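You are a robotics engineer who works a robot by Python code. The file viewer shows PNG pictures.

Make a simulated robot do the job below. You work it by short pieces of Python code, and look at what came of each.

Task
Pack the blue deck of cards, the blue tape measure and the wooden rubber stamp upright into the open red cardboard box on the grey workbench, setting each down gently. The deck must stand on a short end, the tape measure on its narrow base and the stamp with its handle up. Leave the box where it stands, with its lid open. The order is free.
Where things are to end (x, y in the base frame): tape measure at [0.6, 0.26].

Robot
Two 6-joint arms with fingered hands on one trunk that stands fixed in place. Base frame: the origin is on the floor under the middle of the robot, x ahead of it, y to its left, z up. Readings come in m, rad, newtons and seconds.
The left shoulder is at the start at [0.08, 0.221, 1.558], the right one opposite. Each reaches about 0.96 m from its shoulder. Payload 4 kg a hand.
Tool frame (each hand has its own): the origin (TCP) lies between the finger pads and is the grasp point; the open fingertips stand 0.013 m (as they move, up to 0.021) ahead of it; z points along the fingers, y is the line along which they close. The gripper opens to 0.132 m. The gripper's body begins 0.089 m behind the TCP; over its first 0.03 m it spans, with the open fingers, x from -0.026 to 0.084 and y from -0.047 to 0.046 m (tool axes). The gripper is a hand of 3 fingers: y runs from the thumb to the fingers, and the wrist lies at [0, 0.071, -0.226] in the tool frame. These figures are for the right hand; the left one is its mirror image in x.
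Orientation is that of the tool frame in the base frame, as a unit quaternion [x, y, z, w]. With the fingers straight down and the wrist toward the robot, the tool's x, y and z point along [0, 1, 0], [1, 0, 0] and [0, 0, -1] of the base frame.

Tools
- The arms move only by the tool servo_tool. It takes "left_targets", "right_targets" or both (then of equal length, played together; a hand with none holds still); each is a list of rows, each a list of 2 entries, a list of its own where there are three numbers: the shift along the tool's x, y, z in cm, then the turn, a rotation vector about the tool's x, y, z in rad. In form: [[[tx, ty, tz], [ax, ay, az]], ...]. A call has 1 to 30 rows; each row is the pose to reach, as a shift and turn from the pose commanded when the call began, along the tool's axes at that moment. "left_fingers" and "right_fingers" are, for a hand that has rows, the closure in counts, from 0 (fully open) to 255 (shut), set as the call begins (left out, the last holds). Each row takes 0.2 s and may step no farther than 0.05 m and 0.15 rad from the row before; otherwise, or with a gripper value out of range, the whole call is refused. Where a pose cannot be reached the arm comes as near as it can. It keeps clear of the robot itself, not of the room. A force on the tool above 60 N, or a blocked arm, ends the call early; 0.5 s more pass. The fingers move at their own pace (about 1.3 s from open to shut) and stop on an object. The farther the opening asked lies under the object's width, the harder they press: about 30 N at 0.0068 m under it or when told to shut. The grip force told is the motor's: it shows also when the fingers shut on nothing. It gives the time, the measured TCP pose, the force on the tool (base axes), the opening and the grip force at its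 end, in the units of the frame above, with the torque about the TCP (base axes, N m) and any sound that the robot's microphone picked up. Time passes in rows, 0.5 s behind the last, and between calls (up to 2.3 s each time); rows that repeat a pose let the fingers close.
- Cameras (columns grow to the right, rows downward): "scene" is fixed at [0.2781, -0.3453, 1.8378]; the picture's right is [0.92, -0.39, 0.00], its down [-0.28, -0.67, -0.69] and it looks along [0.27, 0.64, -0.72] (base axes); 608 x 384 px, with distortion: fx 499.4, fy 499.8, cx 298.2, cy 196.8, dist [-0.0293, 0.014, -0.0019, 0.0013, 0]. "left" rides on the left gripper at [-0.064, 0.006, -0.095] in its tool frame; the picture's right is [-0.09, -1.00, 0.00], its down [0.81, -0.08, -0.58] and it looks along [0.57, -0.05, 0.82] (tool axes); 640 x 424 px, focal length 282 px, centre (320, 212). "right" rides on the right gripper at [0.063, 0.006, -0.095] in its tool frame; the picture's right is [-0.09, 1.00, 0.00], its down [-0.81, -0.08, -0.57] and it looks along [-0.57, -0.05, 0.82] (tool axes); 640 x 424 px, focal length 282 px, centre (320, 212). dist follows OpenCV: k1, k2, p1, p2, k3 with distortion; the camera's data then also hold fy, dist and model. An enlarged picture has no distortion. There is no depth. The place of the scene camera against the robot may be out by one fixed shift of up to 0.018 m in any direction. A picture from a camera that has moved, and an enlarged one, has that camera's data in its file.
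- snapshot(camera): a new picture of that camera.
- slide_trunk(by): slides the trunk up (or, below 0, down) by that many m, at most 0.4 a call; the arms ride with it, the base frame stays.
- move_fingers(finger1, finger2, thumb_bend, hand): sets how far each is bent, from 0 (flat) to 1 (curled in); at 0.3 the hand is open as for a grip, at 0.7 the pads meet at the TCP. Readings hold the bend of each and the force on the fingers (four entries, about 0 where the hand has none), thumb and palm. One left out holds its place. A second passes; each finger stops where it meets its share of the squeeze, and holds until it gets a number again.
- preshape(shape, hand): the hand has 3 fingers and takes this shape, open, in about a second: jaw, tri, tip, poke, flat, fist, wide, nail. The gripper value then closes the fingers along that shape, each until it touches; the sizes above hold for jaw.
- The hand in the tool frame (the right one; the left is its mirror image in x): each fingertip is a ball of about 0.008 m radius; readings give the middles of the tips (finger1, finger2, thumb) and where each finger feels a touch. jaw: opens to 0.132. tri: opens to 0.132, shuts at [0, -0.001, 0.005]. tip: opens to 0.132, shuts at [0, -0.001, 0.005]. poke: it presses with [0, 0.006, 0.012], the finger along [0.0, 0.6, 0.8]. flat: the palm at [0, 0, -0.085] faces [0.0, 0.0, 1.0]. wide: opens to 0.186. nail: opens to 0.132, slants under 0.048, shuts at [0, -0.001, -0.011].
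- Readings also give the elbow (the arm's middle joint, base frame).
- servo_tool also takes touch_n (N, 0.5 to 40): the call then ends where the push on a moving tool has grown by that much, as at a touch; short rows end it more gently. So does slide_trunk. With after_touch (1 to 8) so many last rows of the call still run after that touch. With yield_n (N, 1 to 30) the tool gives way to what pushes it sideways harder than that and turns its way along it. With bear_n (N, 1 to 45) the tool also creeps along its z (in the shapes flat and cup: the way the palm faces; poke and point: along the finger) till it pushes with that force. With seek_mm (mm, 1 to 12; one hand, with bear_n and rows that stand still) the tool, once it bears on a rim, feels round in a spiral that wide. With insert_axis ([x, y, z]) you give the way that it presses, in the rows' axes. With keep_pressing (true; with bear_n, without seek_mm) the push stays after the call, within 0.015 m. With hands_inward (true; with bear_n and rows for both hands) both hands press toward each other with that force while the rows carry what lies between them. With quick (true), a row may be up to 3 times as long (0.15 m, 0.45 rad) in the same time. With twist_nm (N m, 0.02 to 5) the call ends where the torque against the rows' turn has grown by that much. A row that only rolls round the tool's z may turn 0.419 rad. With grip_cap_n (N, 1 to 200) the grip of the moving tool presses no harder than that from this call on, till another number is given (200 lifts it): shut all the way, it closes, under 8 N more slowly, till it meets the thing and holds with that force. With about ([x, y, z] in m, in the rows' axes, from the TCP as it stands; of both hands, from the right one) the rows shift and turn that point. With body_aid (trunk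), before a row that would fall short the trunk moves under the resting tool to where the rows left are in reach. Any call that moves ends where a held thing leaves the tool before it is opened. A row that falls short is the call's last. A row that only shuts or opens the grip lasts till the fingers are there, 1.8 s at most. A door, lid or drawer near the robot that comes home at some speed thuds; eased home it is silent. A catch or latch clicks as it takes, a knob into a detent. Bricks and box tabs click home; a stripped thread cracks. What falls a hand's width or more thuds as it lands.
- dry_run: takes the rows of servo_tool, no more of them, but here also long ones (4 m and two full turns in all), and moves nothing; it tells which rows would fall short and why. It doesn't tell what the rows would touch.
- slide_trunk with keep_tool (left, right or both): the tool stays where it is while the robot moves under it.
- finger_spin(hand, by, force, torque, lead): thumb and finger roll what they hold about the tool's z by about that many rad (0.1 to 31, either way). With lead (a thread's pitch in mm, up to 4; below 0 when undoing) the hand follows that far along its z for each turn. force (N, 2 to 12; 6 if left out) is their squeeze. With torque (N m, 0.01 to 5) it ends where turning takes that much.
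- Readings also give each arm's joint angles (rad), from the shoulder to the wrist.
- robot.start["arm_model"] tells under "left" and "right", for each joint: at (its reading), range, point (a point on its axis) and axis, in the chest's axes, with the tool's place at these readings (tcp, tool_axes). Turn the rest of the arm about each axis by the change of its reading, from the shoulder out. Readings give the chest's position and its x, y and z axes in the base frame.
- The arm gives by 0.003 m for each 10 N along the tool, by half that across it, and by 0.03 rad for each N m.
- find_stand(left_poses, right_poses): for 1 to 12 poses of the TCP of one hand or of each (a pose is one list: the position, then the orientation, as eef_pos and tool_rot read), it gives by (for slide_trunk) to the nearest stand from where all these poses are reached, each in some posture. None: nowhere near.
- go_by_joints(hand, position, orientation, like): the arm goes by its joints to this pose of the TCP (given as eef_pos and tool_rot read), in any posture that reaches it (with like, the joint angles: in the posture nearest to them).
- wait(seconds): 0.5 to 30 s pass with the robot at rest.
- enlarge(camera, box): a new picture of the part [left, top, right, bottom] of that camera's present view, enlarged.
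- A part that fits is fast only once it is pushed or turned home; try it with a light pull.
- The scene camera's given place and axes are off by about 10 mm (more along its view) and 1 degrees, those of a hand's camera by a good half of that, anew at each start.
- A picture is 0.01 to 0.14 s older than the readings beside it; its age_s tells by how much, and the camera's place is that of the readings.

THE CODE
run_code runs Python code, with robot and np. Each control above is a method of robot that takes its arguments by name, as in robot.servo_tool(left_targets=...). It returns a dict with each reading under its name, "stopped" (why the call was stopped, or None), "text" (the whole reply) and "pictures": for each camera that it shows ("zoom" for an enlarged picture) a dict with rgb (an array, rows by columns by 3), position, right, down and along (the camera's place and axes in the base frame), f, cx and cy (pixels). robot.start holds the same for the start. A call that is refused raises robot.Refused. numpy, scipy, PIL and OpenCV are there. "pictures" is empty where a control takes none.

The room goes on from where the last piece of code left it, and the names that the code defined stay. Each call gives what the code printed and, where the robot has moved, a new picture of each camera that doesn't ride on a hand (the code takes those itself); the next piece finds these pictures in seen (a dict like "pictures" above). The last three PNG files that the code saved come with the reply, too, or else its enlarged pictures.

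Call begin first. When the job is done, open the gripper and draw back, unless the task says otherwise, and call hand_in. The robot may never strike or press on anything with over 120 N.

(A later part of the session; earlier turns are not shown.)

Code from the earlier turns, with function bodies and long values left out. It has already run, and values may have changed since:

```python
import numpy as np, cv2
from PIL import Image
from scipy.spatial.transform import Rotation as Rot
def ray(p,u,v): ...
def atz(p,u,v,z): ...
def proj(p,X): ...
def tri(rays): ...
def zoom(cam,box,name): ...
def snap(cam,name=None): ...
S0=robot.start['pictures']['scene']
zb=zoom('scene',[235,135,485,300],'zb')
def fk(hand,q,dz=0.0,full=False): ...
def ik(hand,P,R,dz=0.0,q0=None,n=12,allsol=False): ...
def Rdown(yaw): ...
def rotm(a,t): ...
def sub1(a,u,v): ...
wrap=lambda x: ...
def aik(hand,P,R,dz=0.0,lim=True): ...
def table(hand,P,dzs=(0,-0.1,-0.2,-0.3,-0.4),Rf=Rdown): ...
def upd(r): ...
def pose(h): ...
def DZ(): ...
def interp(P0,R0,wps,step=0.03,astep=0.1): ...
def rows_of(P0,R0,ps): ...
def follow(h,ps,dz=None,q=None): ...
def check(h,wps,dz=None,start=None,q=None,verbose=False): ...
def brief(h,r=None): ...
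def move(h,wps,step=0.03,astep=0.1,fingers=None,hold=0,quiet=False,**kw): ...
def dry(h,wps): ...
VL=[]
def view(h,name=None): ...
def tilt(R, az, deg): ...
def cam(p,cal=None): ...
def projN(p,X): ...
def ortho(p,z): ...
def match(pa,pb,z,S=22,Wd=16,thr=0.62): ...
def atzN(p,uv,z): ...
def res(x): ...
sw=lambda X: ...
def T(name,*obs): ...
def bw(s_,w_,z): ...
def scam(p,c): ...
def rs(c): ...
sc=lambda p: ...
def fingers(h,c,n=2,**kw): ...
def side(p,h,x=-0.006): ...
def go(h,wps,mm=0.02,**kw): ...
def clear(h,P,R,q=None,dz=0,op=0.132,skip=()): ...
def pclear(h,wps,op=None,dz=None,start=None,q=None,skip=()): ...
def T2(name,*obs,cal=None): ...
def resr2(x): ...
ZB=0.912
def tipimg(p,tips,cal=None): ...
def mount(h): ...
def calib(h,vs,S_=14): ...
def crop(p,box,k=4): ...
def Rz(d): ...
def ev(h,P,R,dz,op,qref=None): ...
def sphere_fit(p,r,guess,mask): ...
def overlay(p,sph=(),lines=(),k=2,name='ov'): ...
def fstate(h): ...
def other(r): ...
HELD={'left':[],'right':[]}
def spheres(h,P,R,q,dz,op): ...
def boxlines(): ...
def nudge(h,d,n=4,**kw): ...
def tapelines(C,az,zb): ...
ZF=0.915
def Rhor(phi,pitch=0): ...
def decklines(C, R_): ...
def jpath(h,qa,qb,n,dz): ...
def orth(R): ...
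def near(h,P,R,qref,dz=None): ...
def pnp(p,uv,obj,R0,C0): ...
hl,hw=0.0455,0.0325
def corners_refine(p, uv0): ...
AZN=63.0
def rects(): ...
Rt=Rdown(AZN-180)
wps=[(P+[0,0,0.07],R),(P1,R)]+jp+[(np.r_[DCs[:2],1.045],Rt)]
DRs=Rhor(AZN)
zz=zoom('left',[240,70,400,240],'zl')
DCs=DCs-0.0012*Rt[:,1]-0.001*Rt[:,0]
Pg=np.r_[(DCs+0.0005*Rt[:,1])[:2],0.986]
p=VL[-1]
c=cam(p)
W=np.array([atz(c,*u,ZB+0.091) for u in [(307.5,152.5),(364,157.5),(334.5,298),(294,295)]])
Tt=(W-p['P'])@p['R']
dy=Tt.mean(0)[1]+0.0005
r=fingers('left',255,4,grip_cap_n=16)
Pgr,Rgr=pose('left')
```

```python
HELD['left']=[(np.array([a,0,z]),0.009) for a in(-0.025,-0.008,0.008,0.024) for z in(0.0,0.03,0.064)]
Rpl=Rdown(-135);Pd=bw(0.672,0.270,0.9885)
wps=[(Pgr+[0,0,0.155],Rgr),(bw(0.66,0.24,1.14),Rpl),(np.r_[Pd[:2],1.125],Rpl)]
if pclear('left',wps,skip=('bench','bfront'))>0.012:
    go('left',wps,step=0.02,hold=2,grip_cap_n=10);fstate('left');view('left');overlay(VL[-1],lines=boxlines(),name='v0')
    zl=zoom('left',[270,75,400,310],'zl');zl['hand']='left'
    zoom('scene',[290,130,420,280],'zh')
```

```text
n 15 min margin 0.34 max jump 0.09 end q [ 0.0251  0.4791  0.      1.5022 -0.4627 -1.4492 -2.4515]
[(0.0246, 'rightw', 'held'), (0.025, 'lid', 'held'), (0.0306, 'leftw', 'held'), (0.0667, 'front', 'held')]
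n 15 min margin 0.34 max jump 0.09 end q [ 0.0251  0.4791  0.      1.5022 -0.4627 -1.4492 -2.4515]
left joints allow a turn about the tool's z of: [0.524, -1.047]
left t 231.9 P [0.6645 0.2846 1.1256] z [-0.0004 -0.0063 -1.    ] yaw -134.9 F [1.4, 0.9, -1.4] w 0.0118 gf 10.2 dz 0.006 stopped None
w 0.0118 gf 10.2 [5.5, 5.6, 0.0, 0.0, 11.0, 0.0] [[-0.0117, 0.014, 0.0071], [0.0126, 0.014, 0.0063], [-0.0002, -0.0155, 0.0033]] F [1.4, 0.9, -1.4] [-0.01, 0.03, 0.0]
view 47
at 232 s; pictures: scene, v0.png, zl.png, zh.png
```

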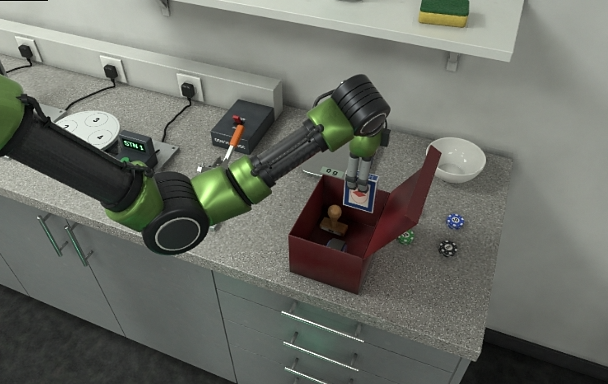

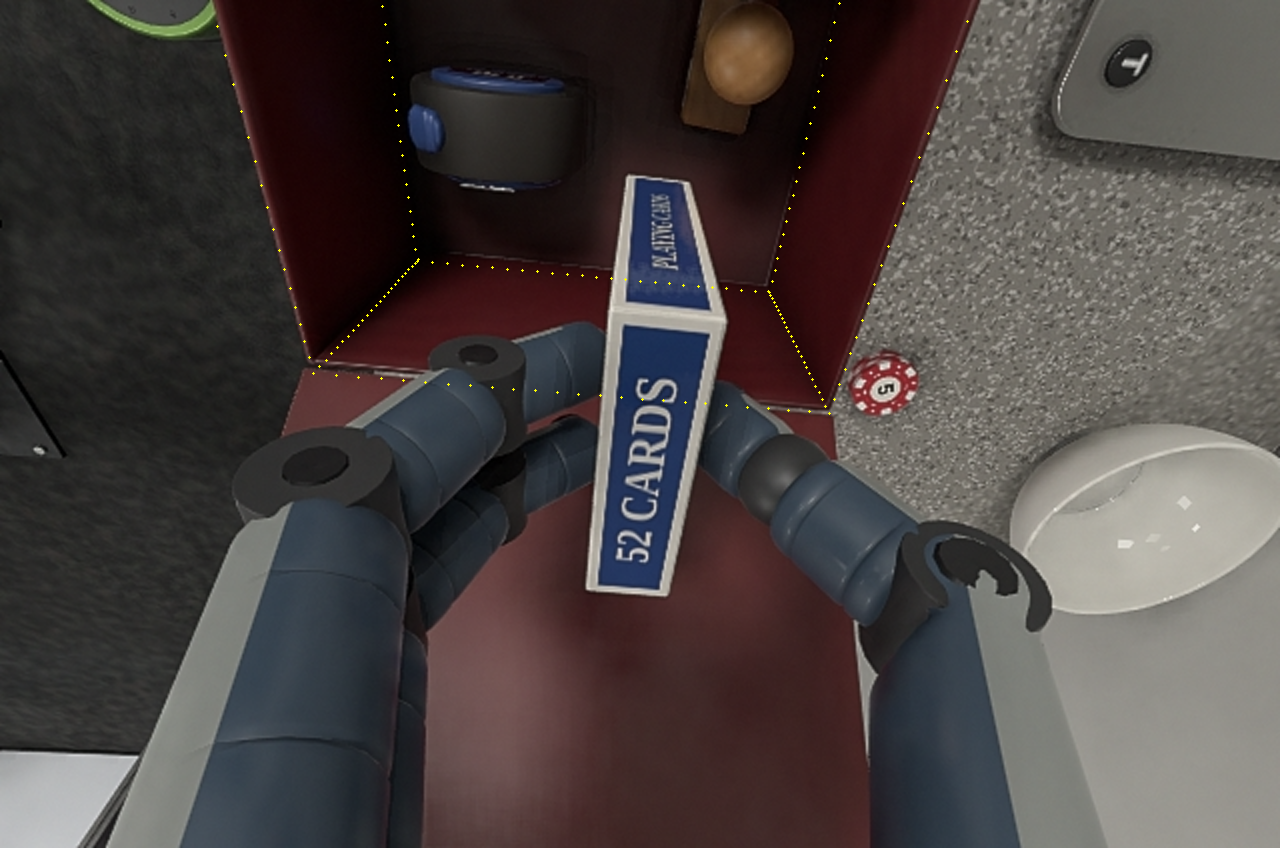

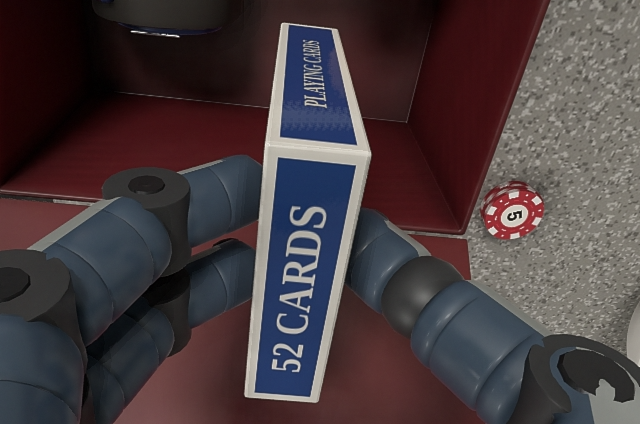

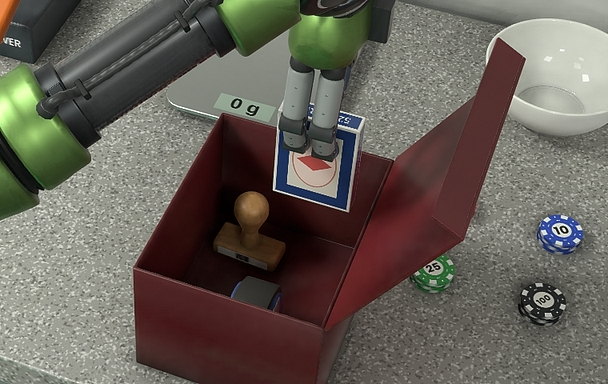

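```python
p=VL[-1];c=cam(p);ht=0.0086
obj2=[(-hw,ht,-hl),(-hw,-ht,-hl),(hw,-ht,-hl),(hw,ht,-hl),(-hw,ht,hl),(-hw,-ht,hl)]
def deckpose(p,uv):
    C_,R_,e=pnp(p,uv,obj2,p['R'],p['P']+p['R']@[0,0,0.028]);print('in hand',p['R'].T@(C_-p['P']),np.degrees(Rot.from_matrix(p['R'].T@R_).as_rotvec()),'world',sw(C_),R_[:,2],'err',np.abs(e).max());return C_,R_
deckpose(VL[44],[(307.5,152.5),(364,157.5),(334.5,298),(294,295),(311.5,87.5),(341.5,90)])
C_,R_=deckpose(p,np.array([(610,309),(727,319),(668,597),(586,590),(627,175),(689,180)])/2-0.25)
print('stamp corner',sw(atz(c,683/2,122/2,0.935)),sw(atz(c,745/2,134/2,0.935)),'tape rear',sw(atz(c,586/2,130/2,0.935)),'floor edge',sw(atz(c,600/2,268/2,0.915)))
cin=p['R'].T@(C_-p['P']);Rin=p['R'].T@R_
Rpl2=Rpl@Rin.T;Pd=bw(0.670,0.271,ZF+0.0455)-Rpl2@cin;print(sw(Pd))
wps=[(Pd+[0,0,0.12],Rpl2),(Pd+[0,0,0.011],Rpl2)]
if pclear('left',wps,op=0.034,skip=('bench','bfront'))>0.007:
    go('left',wps,step=0.008,hold=2,touch_n=3);fstate('left');view('left','v0');zoom('scene',[290,130,420,280],'zh')
```

```text
in hand [-0.0006 -0.0004  0.028 ] [-0.1775  0.5347  0.8506] world [0.5789 0.0236 0.9575] [ 0.0059 -0.0027 -1.    ] err 0.5925937657236489
in hand [-0.0008 -0.0026  0.0283] [ 1.1519 -0.271   0.7171] world [0.6735 0.2679 1.0973] [ 0.0105  0.0112 -0.9999] err 0.6552093825786187
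stamp corner [0.6899 0.2353 0.935 ] [0.7187 0.2374 0.935 ] tape rear [0.6466 0.2426 0.935 ] floor edge [0.6559 0.3134 0.915 ]
[0.668  0.2717 0.9888]
n 5 min margin 0.576 max jump 0.08 end q [ 0.0238  0.4364  0.      1.2043 -0.4947 -1.1643 -2.2788]
[(0.012, 'rightw', 'held'), (0.0155, 'lid', 'held'), (0.0239, 'back', 'prox'), (0.0532, 'flap', 'wrist')]
n 5 min margin 0.576 max jump 0.08 end q [ 0.0238  0.4364  0.      1.2043 -0.4947 -1.1643 -2.2788]
left joints allow a turn about the tool's z of: [0.524, -1.571]
left t 237.4 P [0.6662 0.2812 0.9988] z [-0.0071 -0.0122 -0.9999] yaw -134.3 F [0.0, -0.1, -0.7] w 0.0118 gf 9.7 dz 0.006 stopped None
w 0.0118 gf 9.7 [5.6, 5.5, 0.0, 0.0, 10.9, 0.1] [[-0.0117, 0.014, 0.0071], [0.0126, 0.014, 0.0063], [-0.0002, -0.0155, 0.0033]] F [0.0, -0.1, -0.7] [-0.04, 0.0, 0.0]
view 48
at 237 s; pictures: scene, v0.png, zh.png
```

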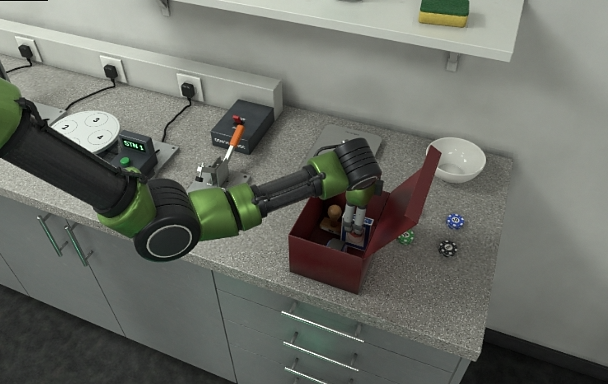

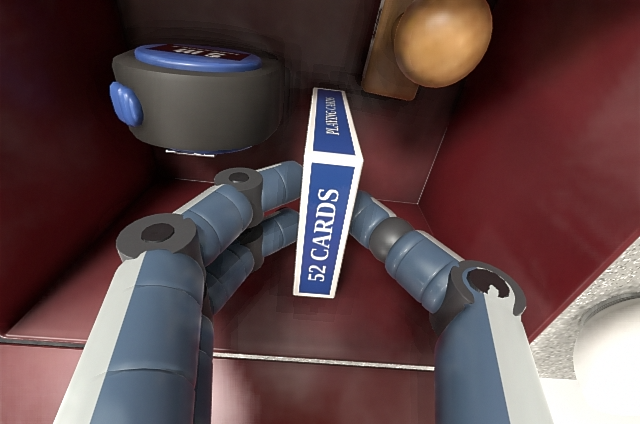

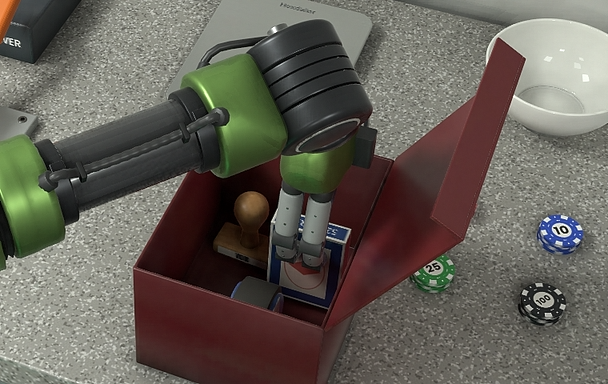

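```python
r=move('left',[(Pd+[0,0,-0.005],Rpl2)],step=0.001,touch_n=2.0);fstate('left')
r=upd(robot.wait(seconds=0.8));fstate('left');print(pose('left')[0],Pd)
view('left','v0');
```

```text
left joints allow a turn about the tool's z of: [0.524, -1.396] | stopped in row 14 (left hand): the force on the tool changed by as much as was asked; the commanded pose now lies on the row's line, as far along as the tool got
left t 240.8 P [0.6641 0.2805 0.9898] z [-0.012  -0.0189 -0.9997] yaw -134.3 F [0.2, -0.1, -0.1] w 0.0118 gf 10.0 dz 0.006 stopped stopped in row 14 (left hand): the force on the tool changed by as much as was asked; the commanded pose now lies on the row's line, as far along as the tool got
w 0.0118 gf 10.0 [5.9, 5.2, 0.0, 0.0, 11.2, 0.0] [[-0.0117, 0.014, 0.0071], [0.0126, 0.014, 0.0063], [-0.0002, -0.0155, 0.0033]] F [0.2, -0.1, -0.1] [0.03, 0.03, 0.0]
w 0.0118 gf 10.3 [5.8, 5.1, 0.1, 0.0, 11.2, 0.1] [[-0.0117, 0.014, 0.0071], [0.0126, 0.014, 0.0063], [-0.0002, -0.0155, 0.0033]] F [0.3, 0.4, -0.5] [0.01, -0.01, 0.0]
[0.6639 0.2805 0.9898] [0.6645 0.2802 0.9888]
view 49
at 242 s; pictures: scene, v0.png
```

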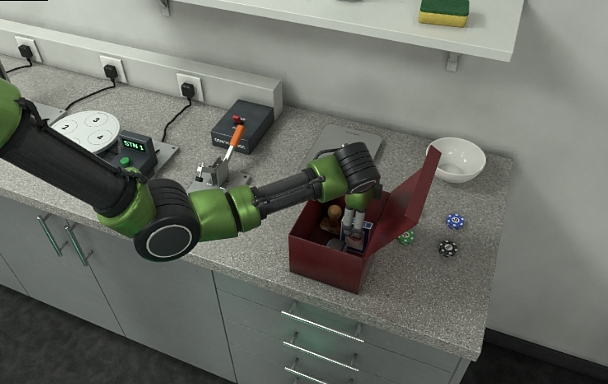

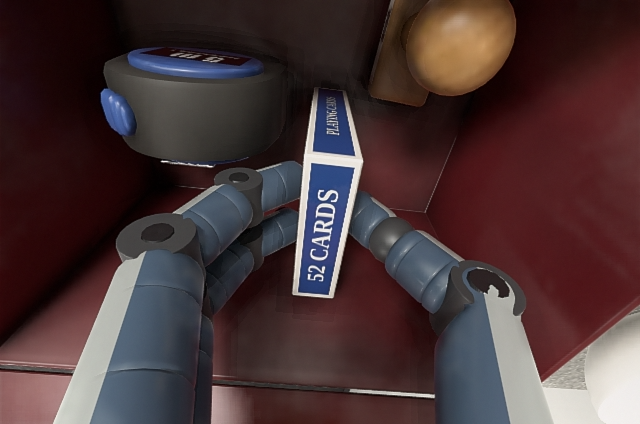

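```python
nudge('left',[0,0,-0.0009])
r=fingers('left',255,4,grip_cap_n=3);fstate('left')
view('left','v0');
```

```text
[0.6639 0.2798 0.9898] None
w 0.0118 gf 9.7 [5.8, 5.0, 0.0, 0.1, 11.4, 0.0] [[-0.0117, 0.014, 0.0071], [0.0126, 0.014, 0.0063], [-0.0002, -0.0155, 0.0033]] F [-0.4, -0.3, 1.1] [0.01, 0.0, 0.0]
w 0.0122 gf 3.1 [2.5, 2.4, 0.0, 0.0, 5.4, 0.0] [[-0.0115, 0.0143, 0.0045], [0.0126, 0.014, 0.0063], [0.0001, -0.0171, 0.0043]] F [0.5, 1.2, 2.3] [0.03, -0.04, -0.01]
view 50
at 244 s; pictures: scene, v0.png
```

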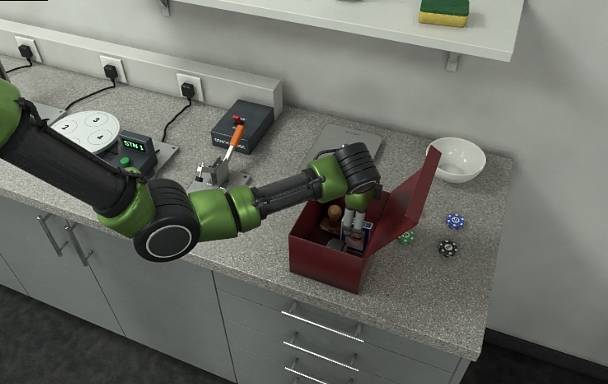

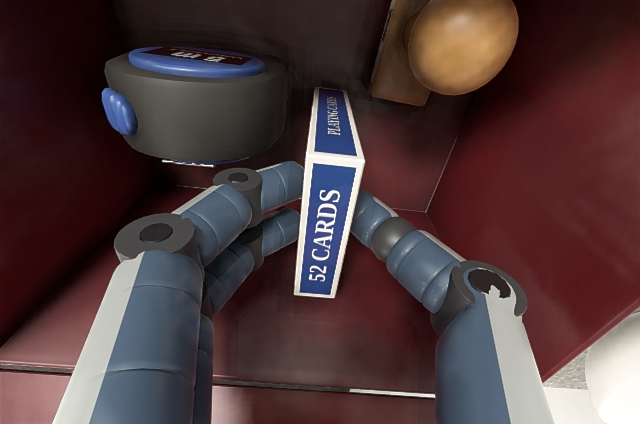

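```python
r=fingers('left',195,5);fstate('left');other(r);HELD['left']=[];view('left','v0')
P,R=pose('left')
go('left',[(P+[0,0,0.04],R)],step=0.005)
P,R=pose('left')
wps=[(P+[0,0,0.07],R),(bw(0.66,0.25,1.13),Rdown(-135))]
if pclear('left',wps)>0.01:
    r=go('left',wps,step=0.015,hold=2);view('left','v1');zoom('scene',[280,130,445,300],'zh')
```

```text
w 0.0301 gf 0.0 [0.0, 0.1, 0.1, 0.0, 0.0, 0.0] [[-0.0119, 0.0225, 0.0047], [0.0122, 0.0231, 0.0055], [0.0002, -0.024, 0.0051]] F [0.6, -0.6, -0.7] [0.0, -0.02, -0.01]
["left joints allow a turn about the tool's z of: [0.524, -1.396]"]
view 51
n 2 min margin 0.678 max jump 0.06 end q [ 0.0245  0.4339  0.      1.2965 -0.4744 -1.2436 -2.3242]
left joints allow a turn about the tool's z of: [0.524, -1.92]
left t 248.0 P [0.6642 0.2812 1.0296] z [-0.0109 -0.0215 -0.9997] yaw -134.3 F [-0.1, -0.1, -0.8] w 0.0301 gf 0.1 dz 0.004 stopped None
n 5 min margin 0.516 max jump 0.08 end q [ 0.0372  0.427   0.      1.6065 -0.4543 -1.4912 -2.4846]
[(0.0279, 'rightw', 'fing'), (0.0298, 'lid', 'fing'), (0.0489, 'back', 'fing'), (0.066, 'flap', 'flange')]
n 5 min margin 0.516 max jump 0.08 end q [ 0.0372  0.427   0.      1.6065 -0.4543 -1.4912 -2.4846]
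left joints allow a turn about the tool's z of: [0.524, -1.047]
left t 250.5 P [0.644  0.2898 1.1295] z [-0.0003  0.0045 -1.    ] yaw -134.9 F [0.1, 0.4, 0.0] w 0.0301 gf 0.0 dz 0.004 stopped None
view 52
at 250 s; pictures: scene, v0.png, v1.png, zh.png
```

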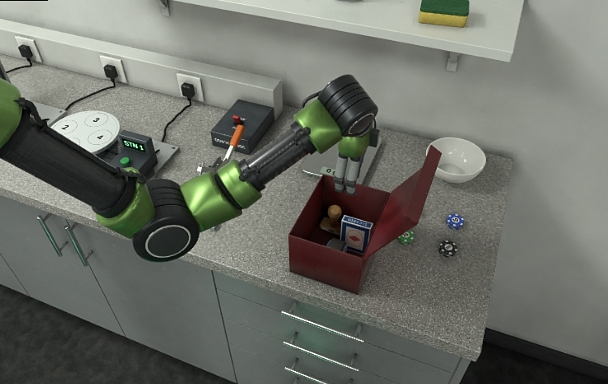

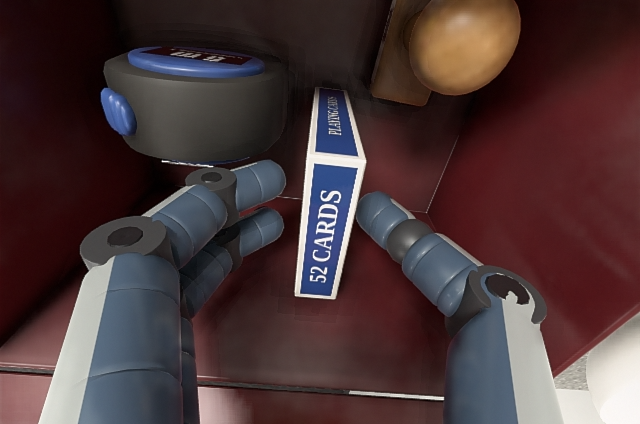

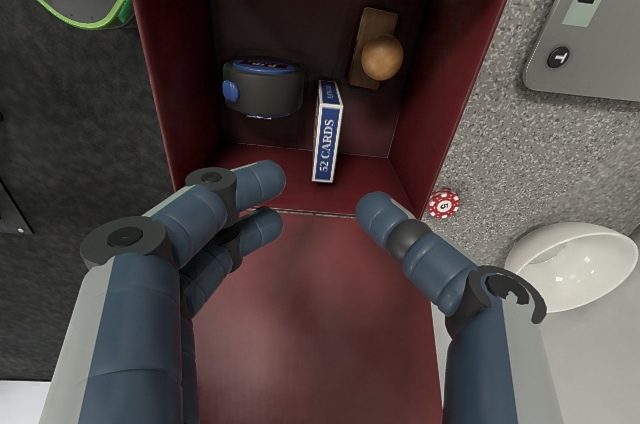

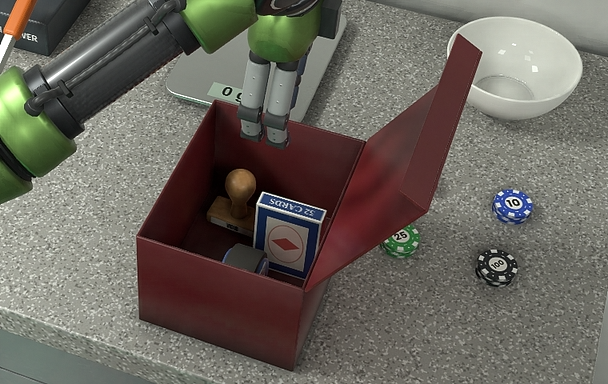

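```python
c=cam(VL[52]);a=atz(c,260,66.5,ZF+0.035);print('near disc',sw(a),'-> middle',a+bw(0,0.0165,0))
c=cam(VL[47]);a=atz(c,498/2,76/2,ZF+0.035);print('near disc',sw(a),'-> middle',a+bw(0,0.0165,0))
T2('button',(32,303,147),(47,213,64),(52,231,91))
wps=[(bw(0.60,0.16,1.17),Rdown(-135)),([0.40,0.30,1.18],tilt(Rdown(-135),20,10))]
if pclear('left',wps,op=0.132)>0.025: go('left',wps,fingers=0,grip_cap_n=200)
fingers('right',0,5);r=upd(robot.wait(seconds=2));other(r);brief('left');brief('right')
S1=snap('scene','s1')
zb2=zoom('scene',[235,135,485,300],'zb2')
d=cv2.absdiff(cv2.GaussianBlur(S1['rgb'],(0,0),0.8),cv2.GaussianBlur(S0['rgb'],(0,0),0.8))
Image.fromarray(np.clip(d.astype(int)*4,0,255).astype(np.uint8)).resize((1216,768)).save('diff.png')
Image.fromarray(np.hstack([zb['rgb'],zb2['rgb']])).save('cmp.png')
```

```text
near disc [0.6076 0.2258 0.95  ] -> middle [0.601  0.2583 0.95  ]
near disc [0.6111 0.2241 0.95  ] -> middle [0.6022 0.262  0.95  ]
button [0.5869 0.2447 0.978 ] sw [0.588 0.242 0.978] [0.7 0.6 0.1]
n 9 min margin 0.035 max jump 0.11 end q [ 0.0688 -0.2189  0.      2.5305 -0.4743 -1.566  -2.5833]
[(0.0909, 'front', 'fing'), (0.0951, 'back', 'fing'), (0.1043, 'leftw', 'fing'), (0.1102, 'lid', 'fing')]
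n 9 min margin 0.035 max jump 0.11 end q [ 0.0688 -0.2189  0.      2.5305 -0.4743 -1.566  -2.5833]
left joints allow a turn about the tool's z of: [0.349, -0.698]
left t 252.8 P [0.4006 0.2988 1.1818] z [ 0.1565  0.0603 -0.9858] yaw -134.6 F [0.2, -0.5, -0.2] w 0.1321 gf 0.1 dz 0.005 stopped None
[]
left t 257.6 P [0.4007 0.2989 1.1817] z [ 0.1557  0.0585 -0.9861] yaw -134.6 F [-0.3, -0.6, 0.0] w 0.1321 gf 0.0 dz 0.006 stopped None
right t 257.6 P [ 0.5498 -0.3295  1.3273] z [ 0.3413 -0.0583 -0.9381] yaw -148.1 F [-0.3, -0.6, -0.1] w 0.1306 gf 0.1 dz 0.006 stopped None
at 258 s; pictures: scene, zb2.png, diff.png, cmp.png
```

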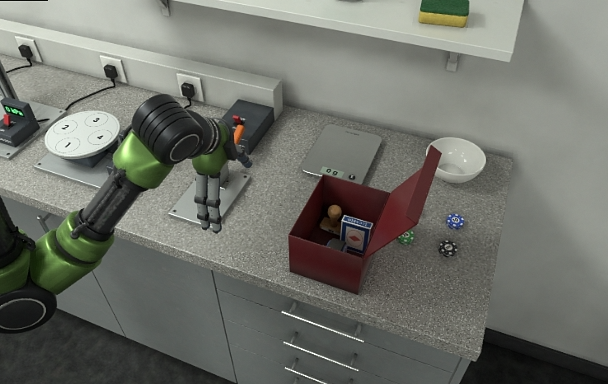

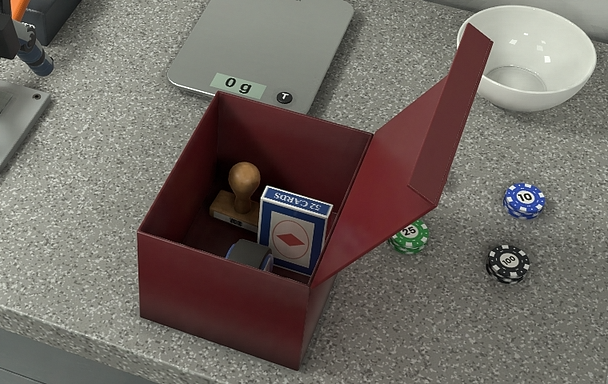

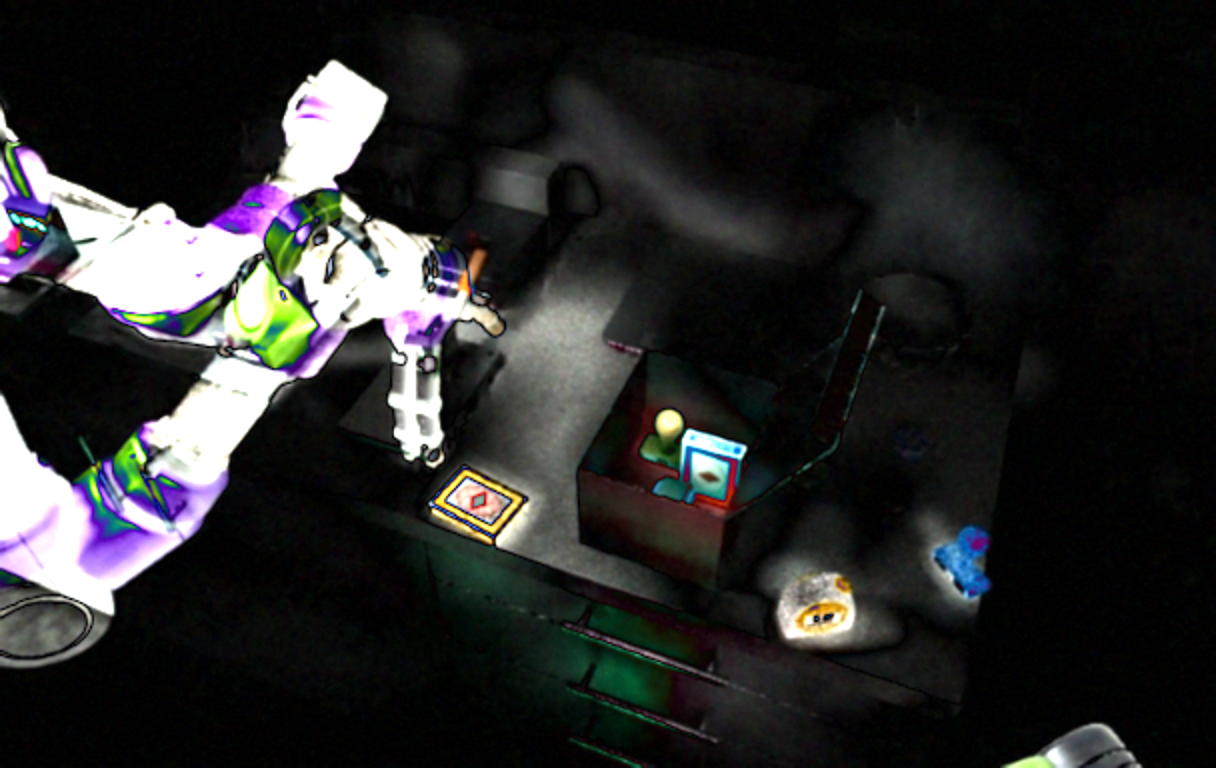

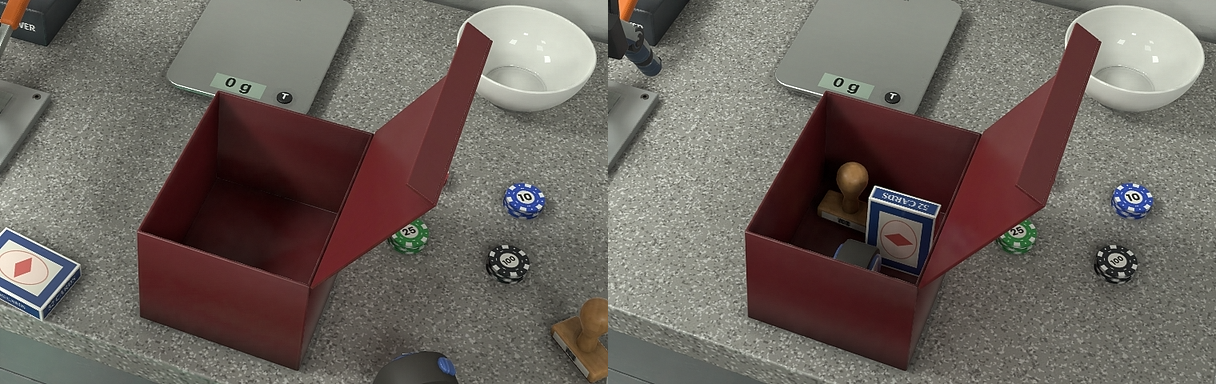

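Request:
hand_in()

```text
Handed in.
```

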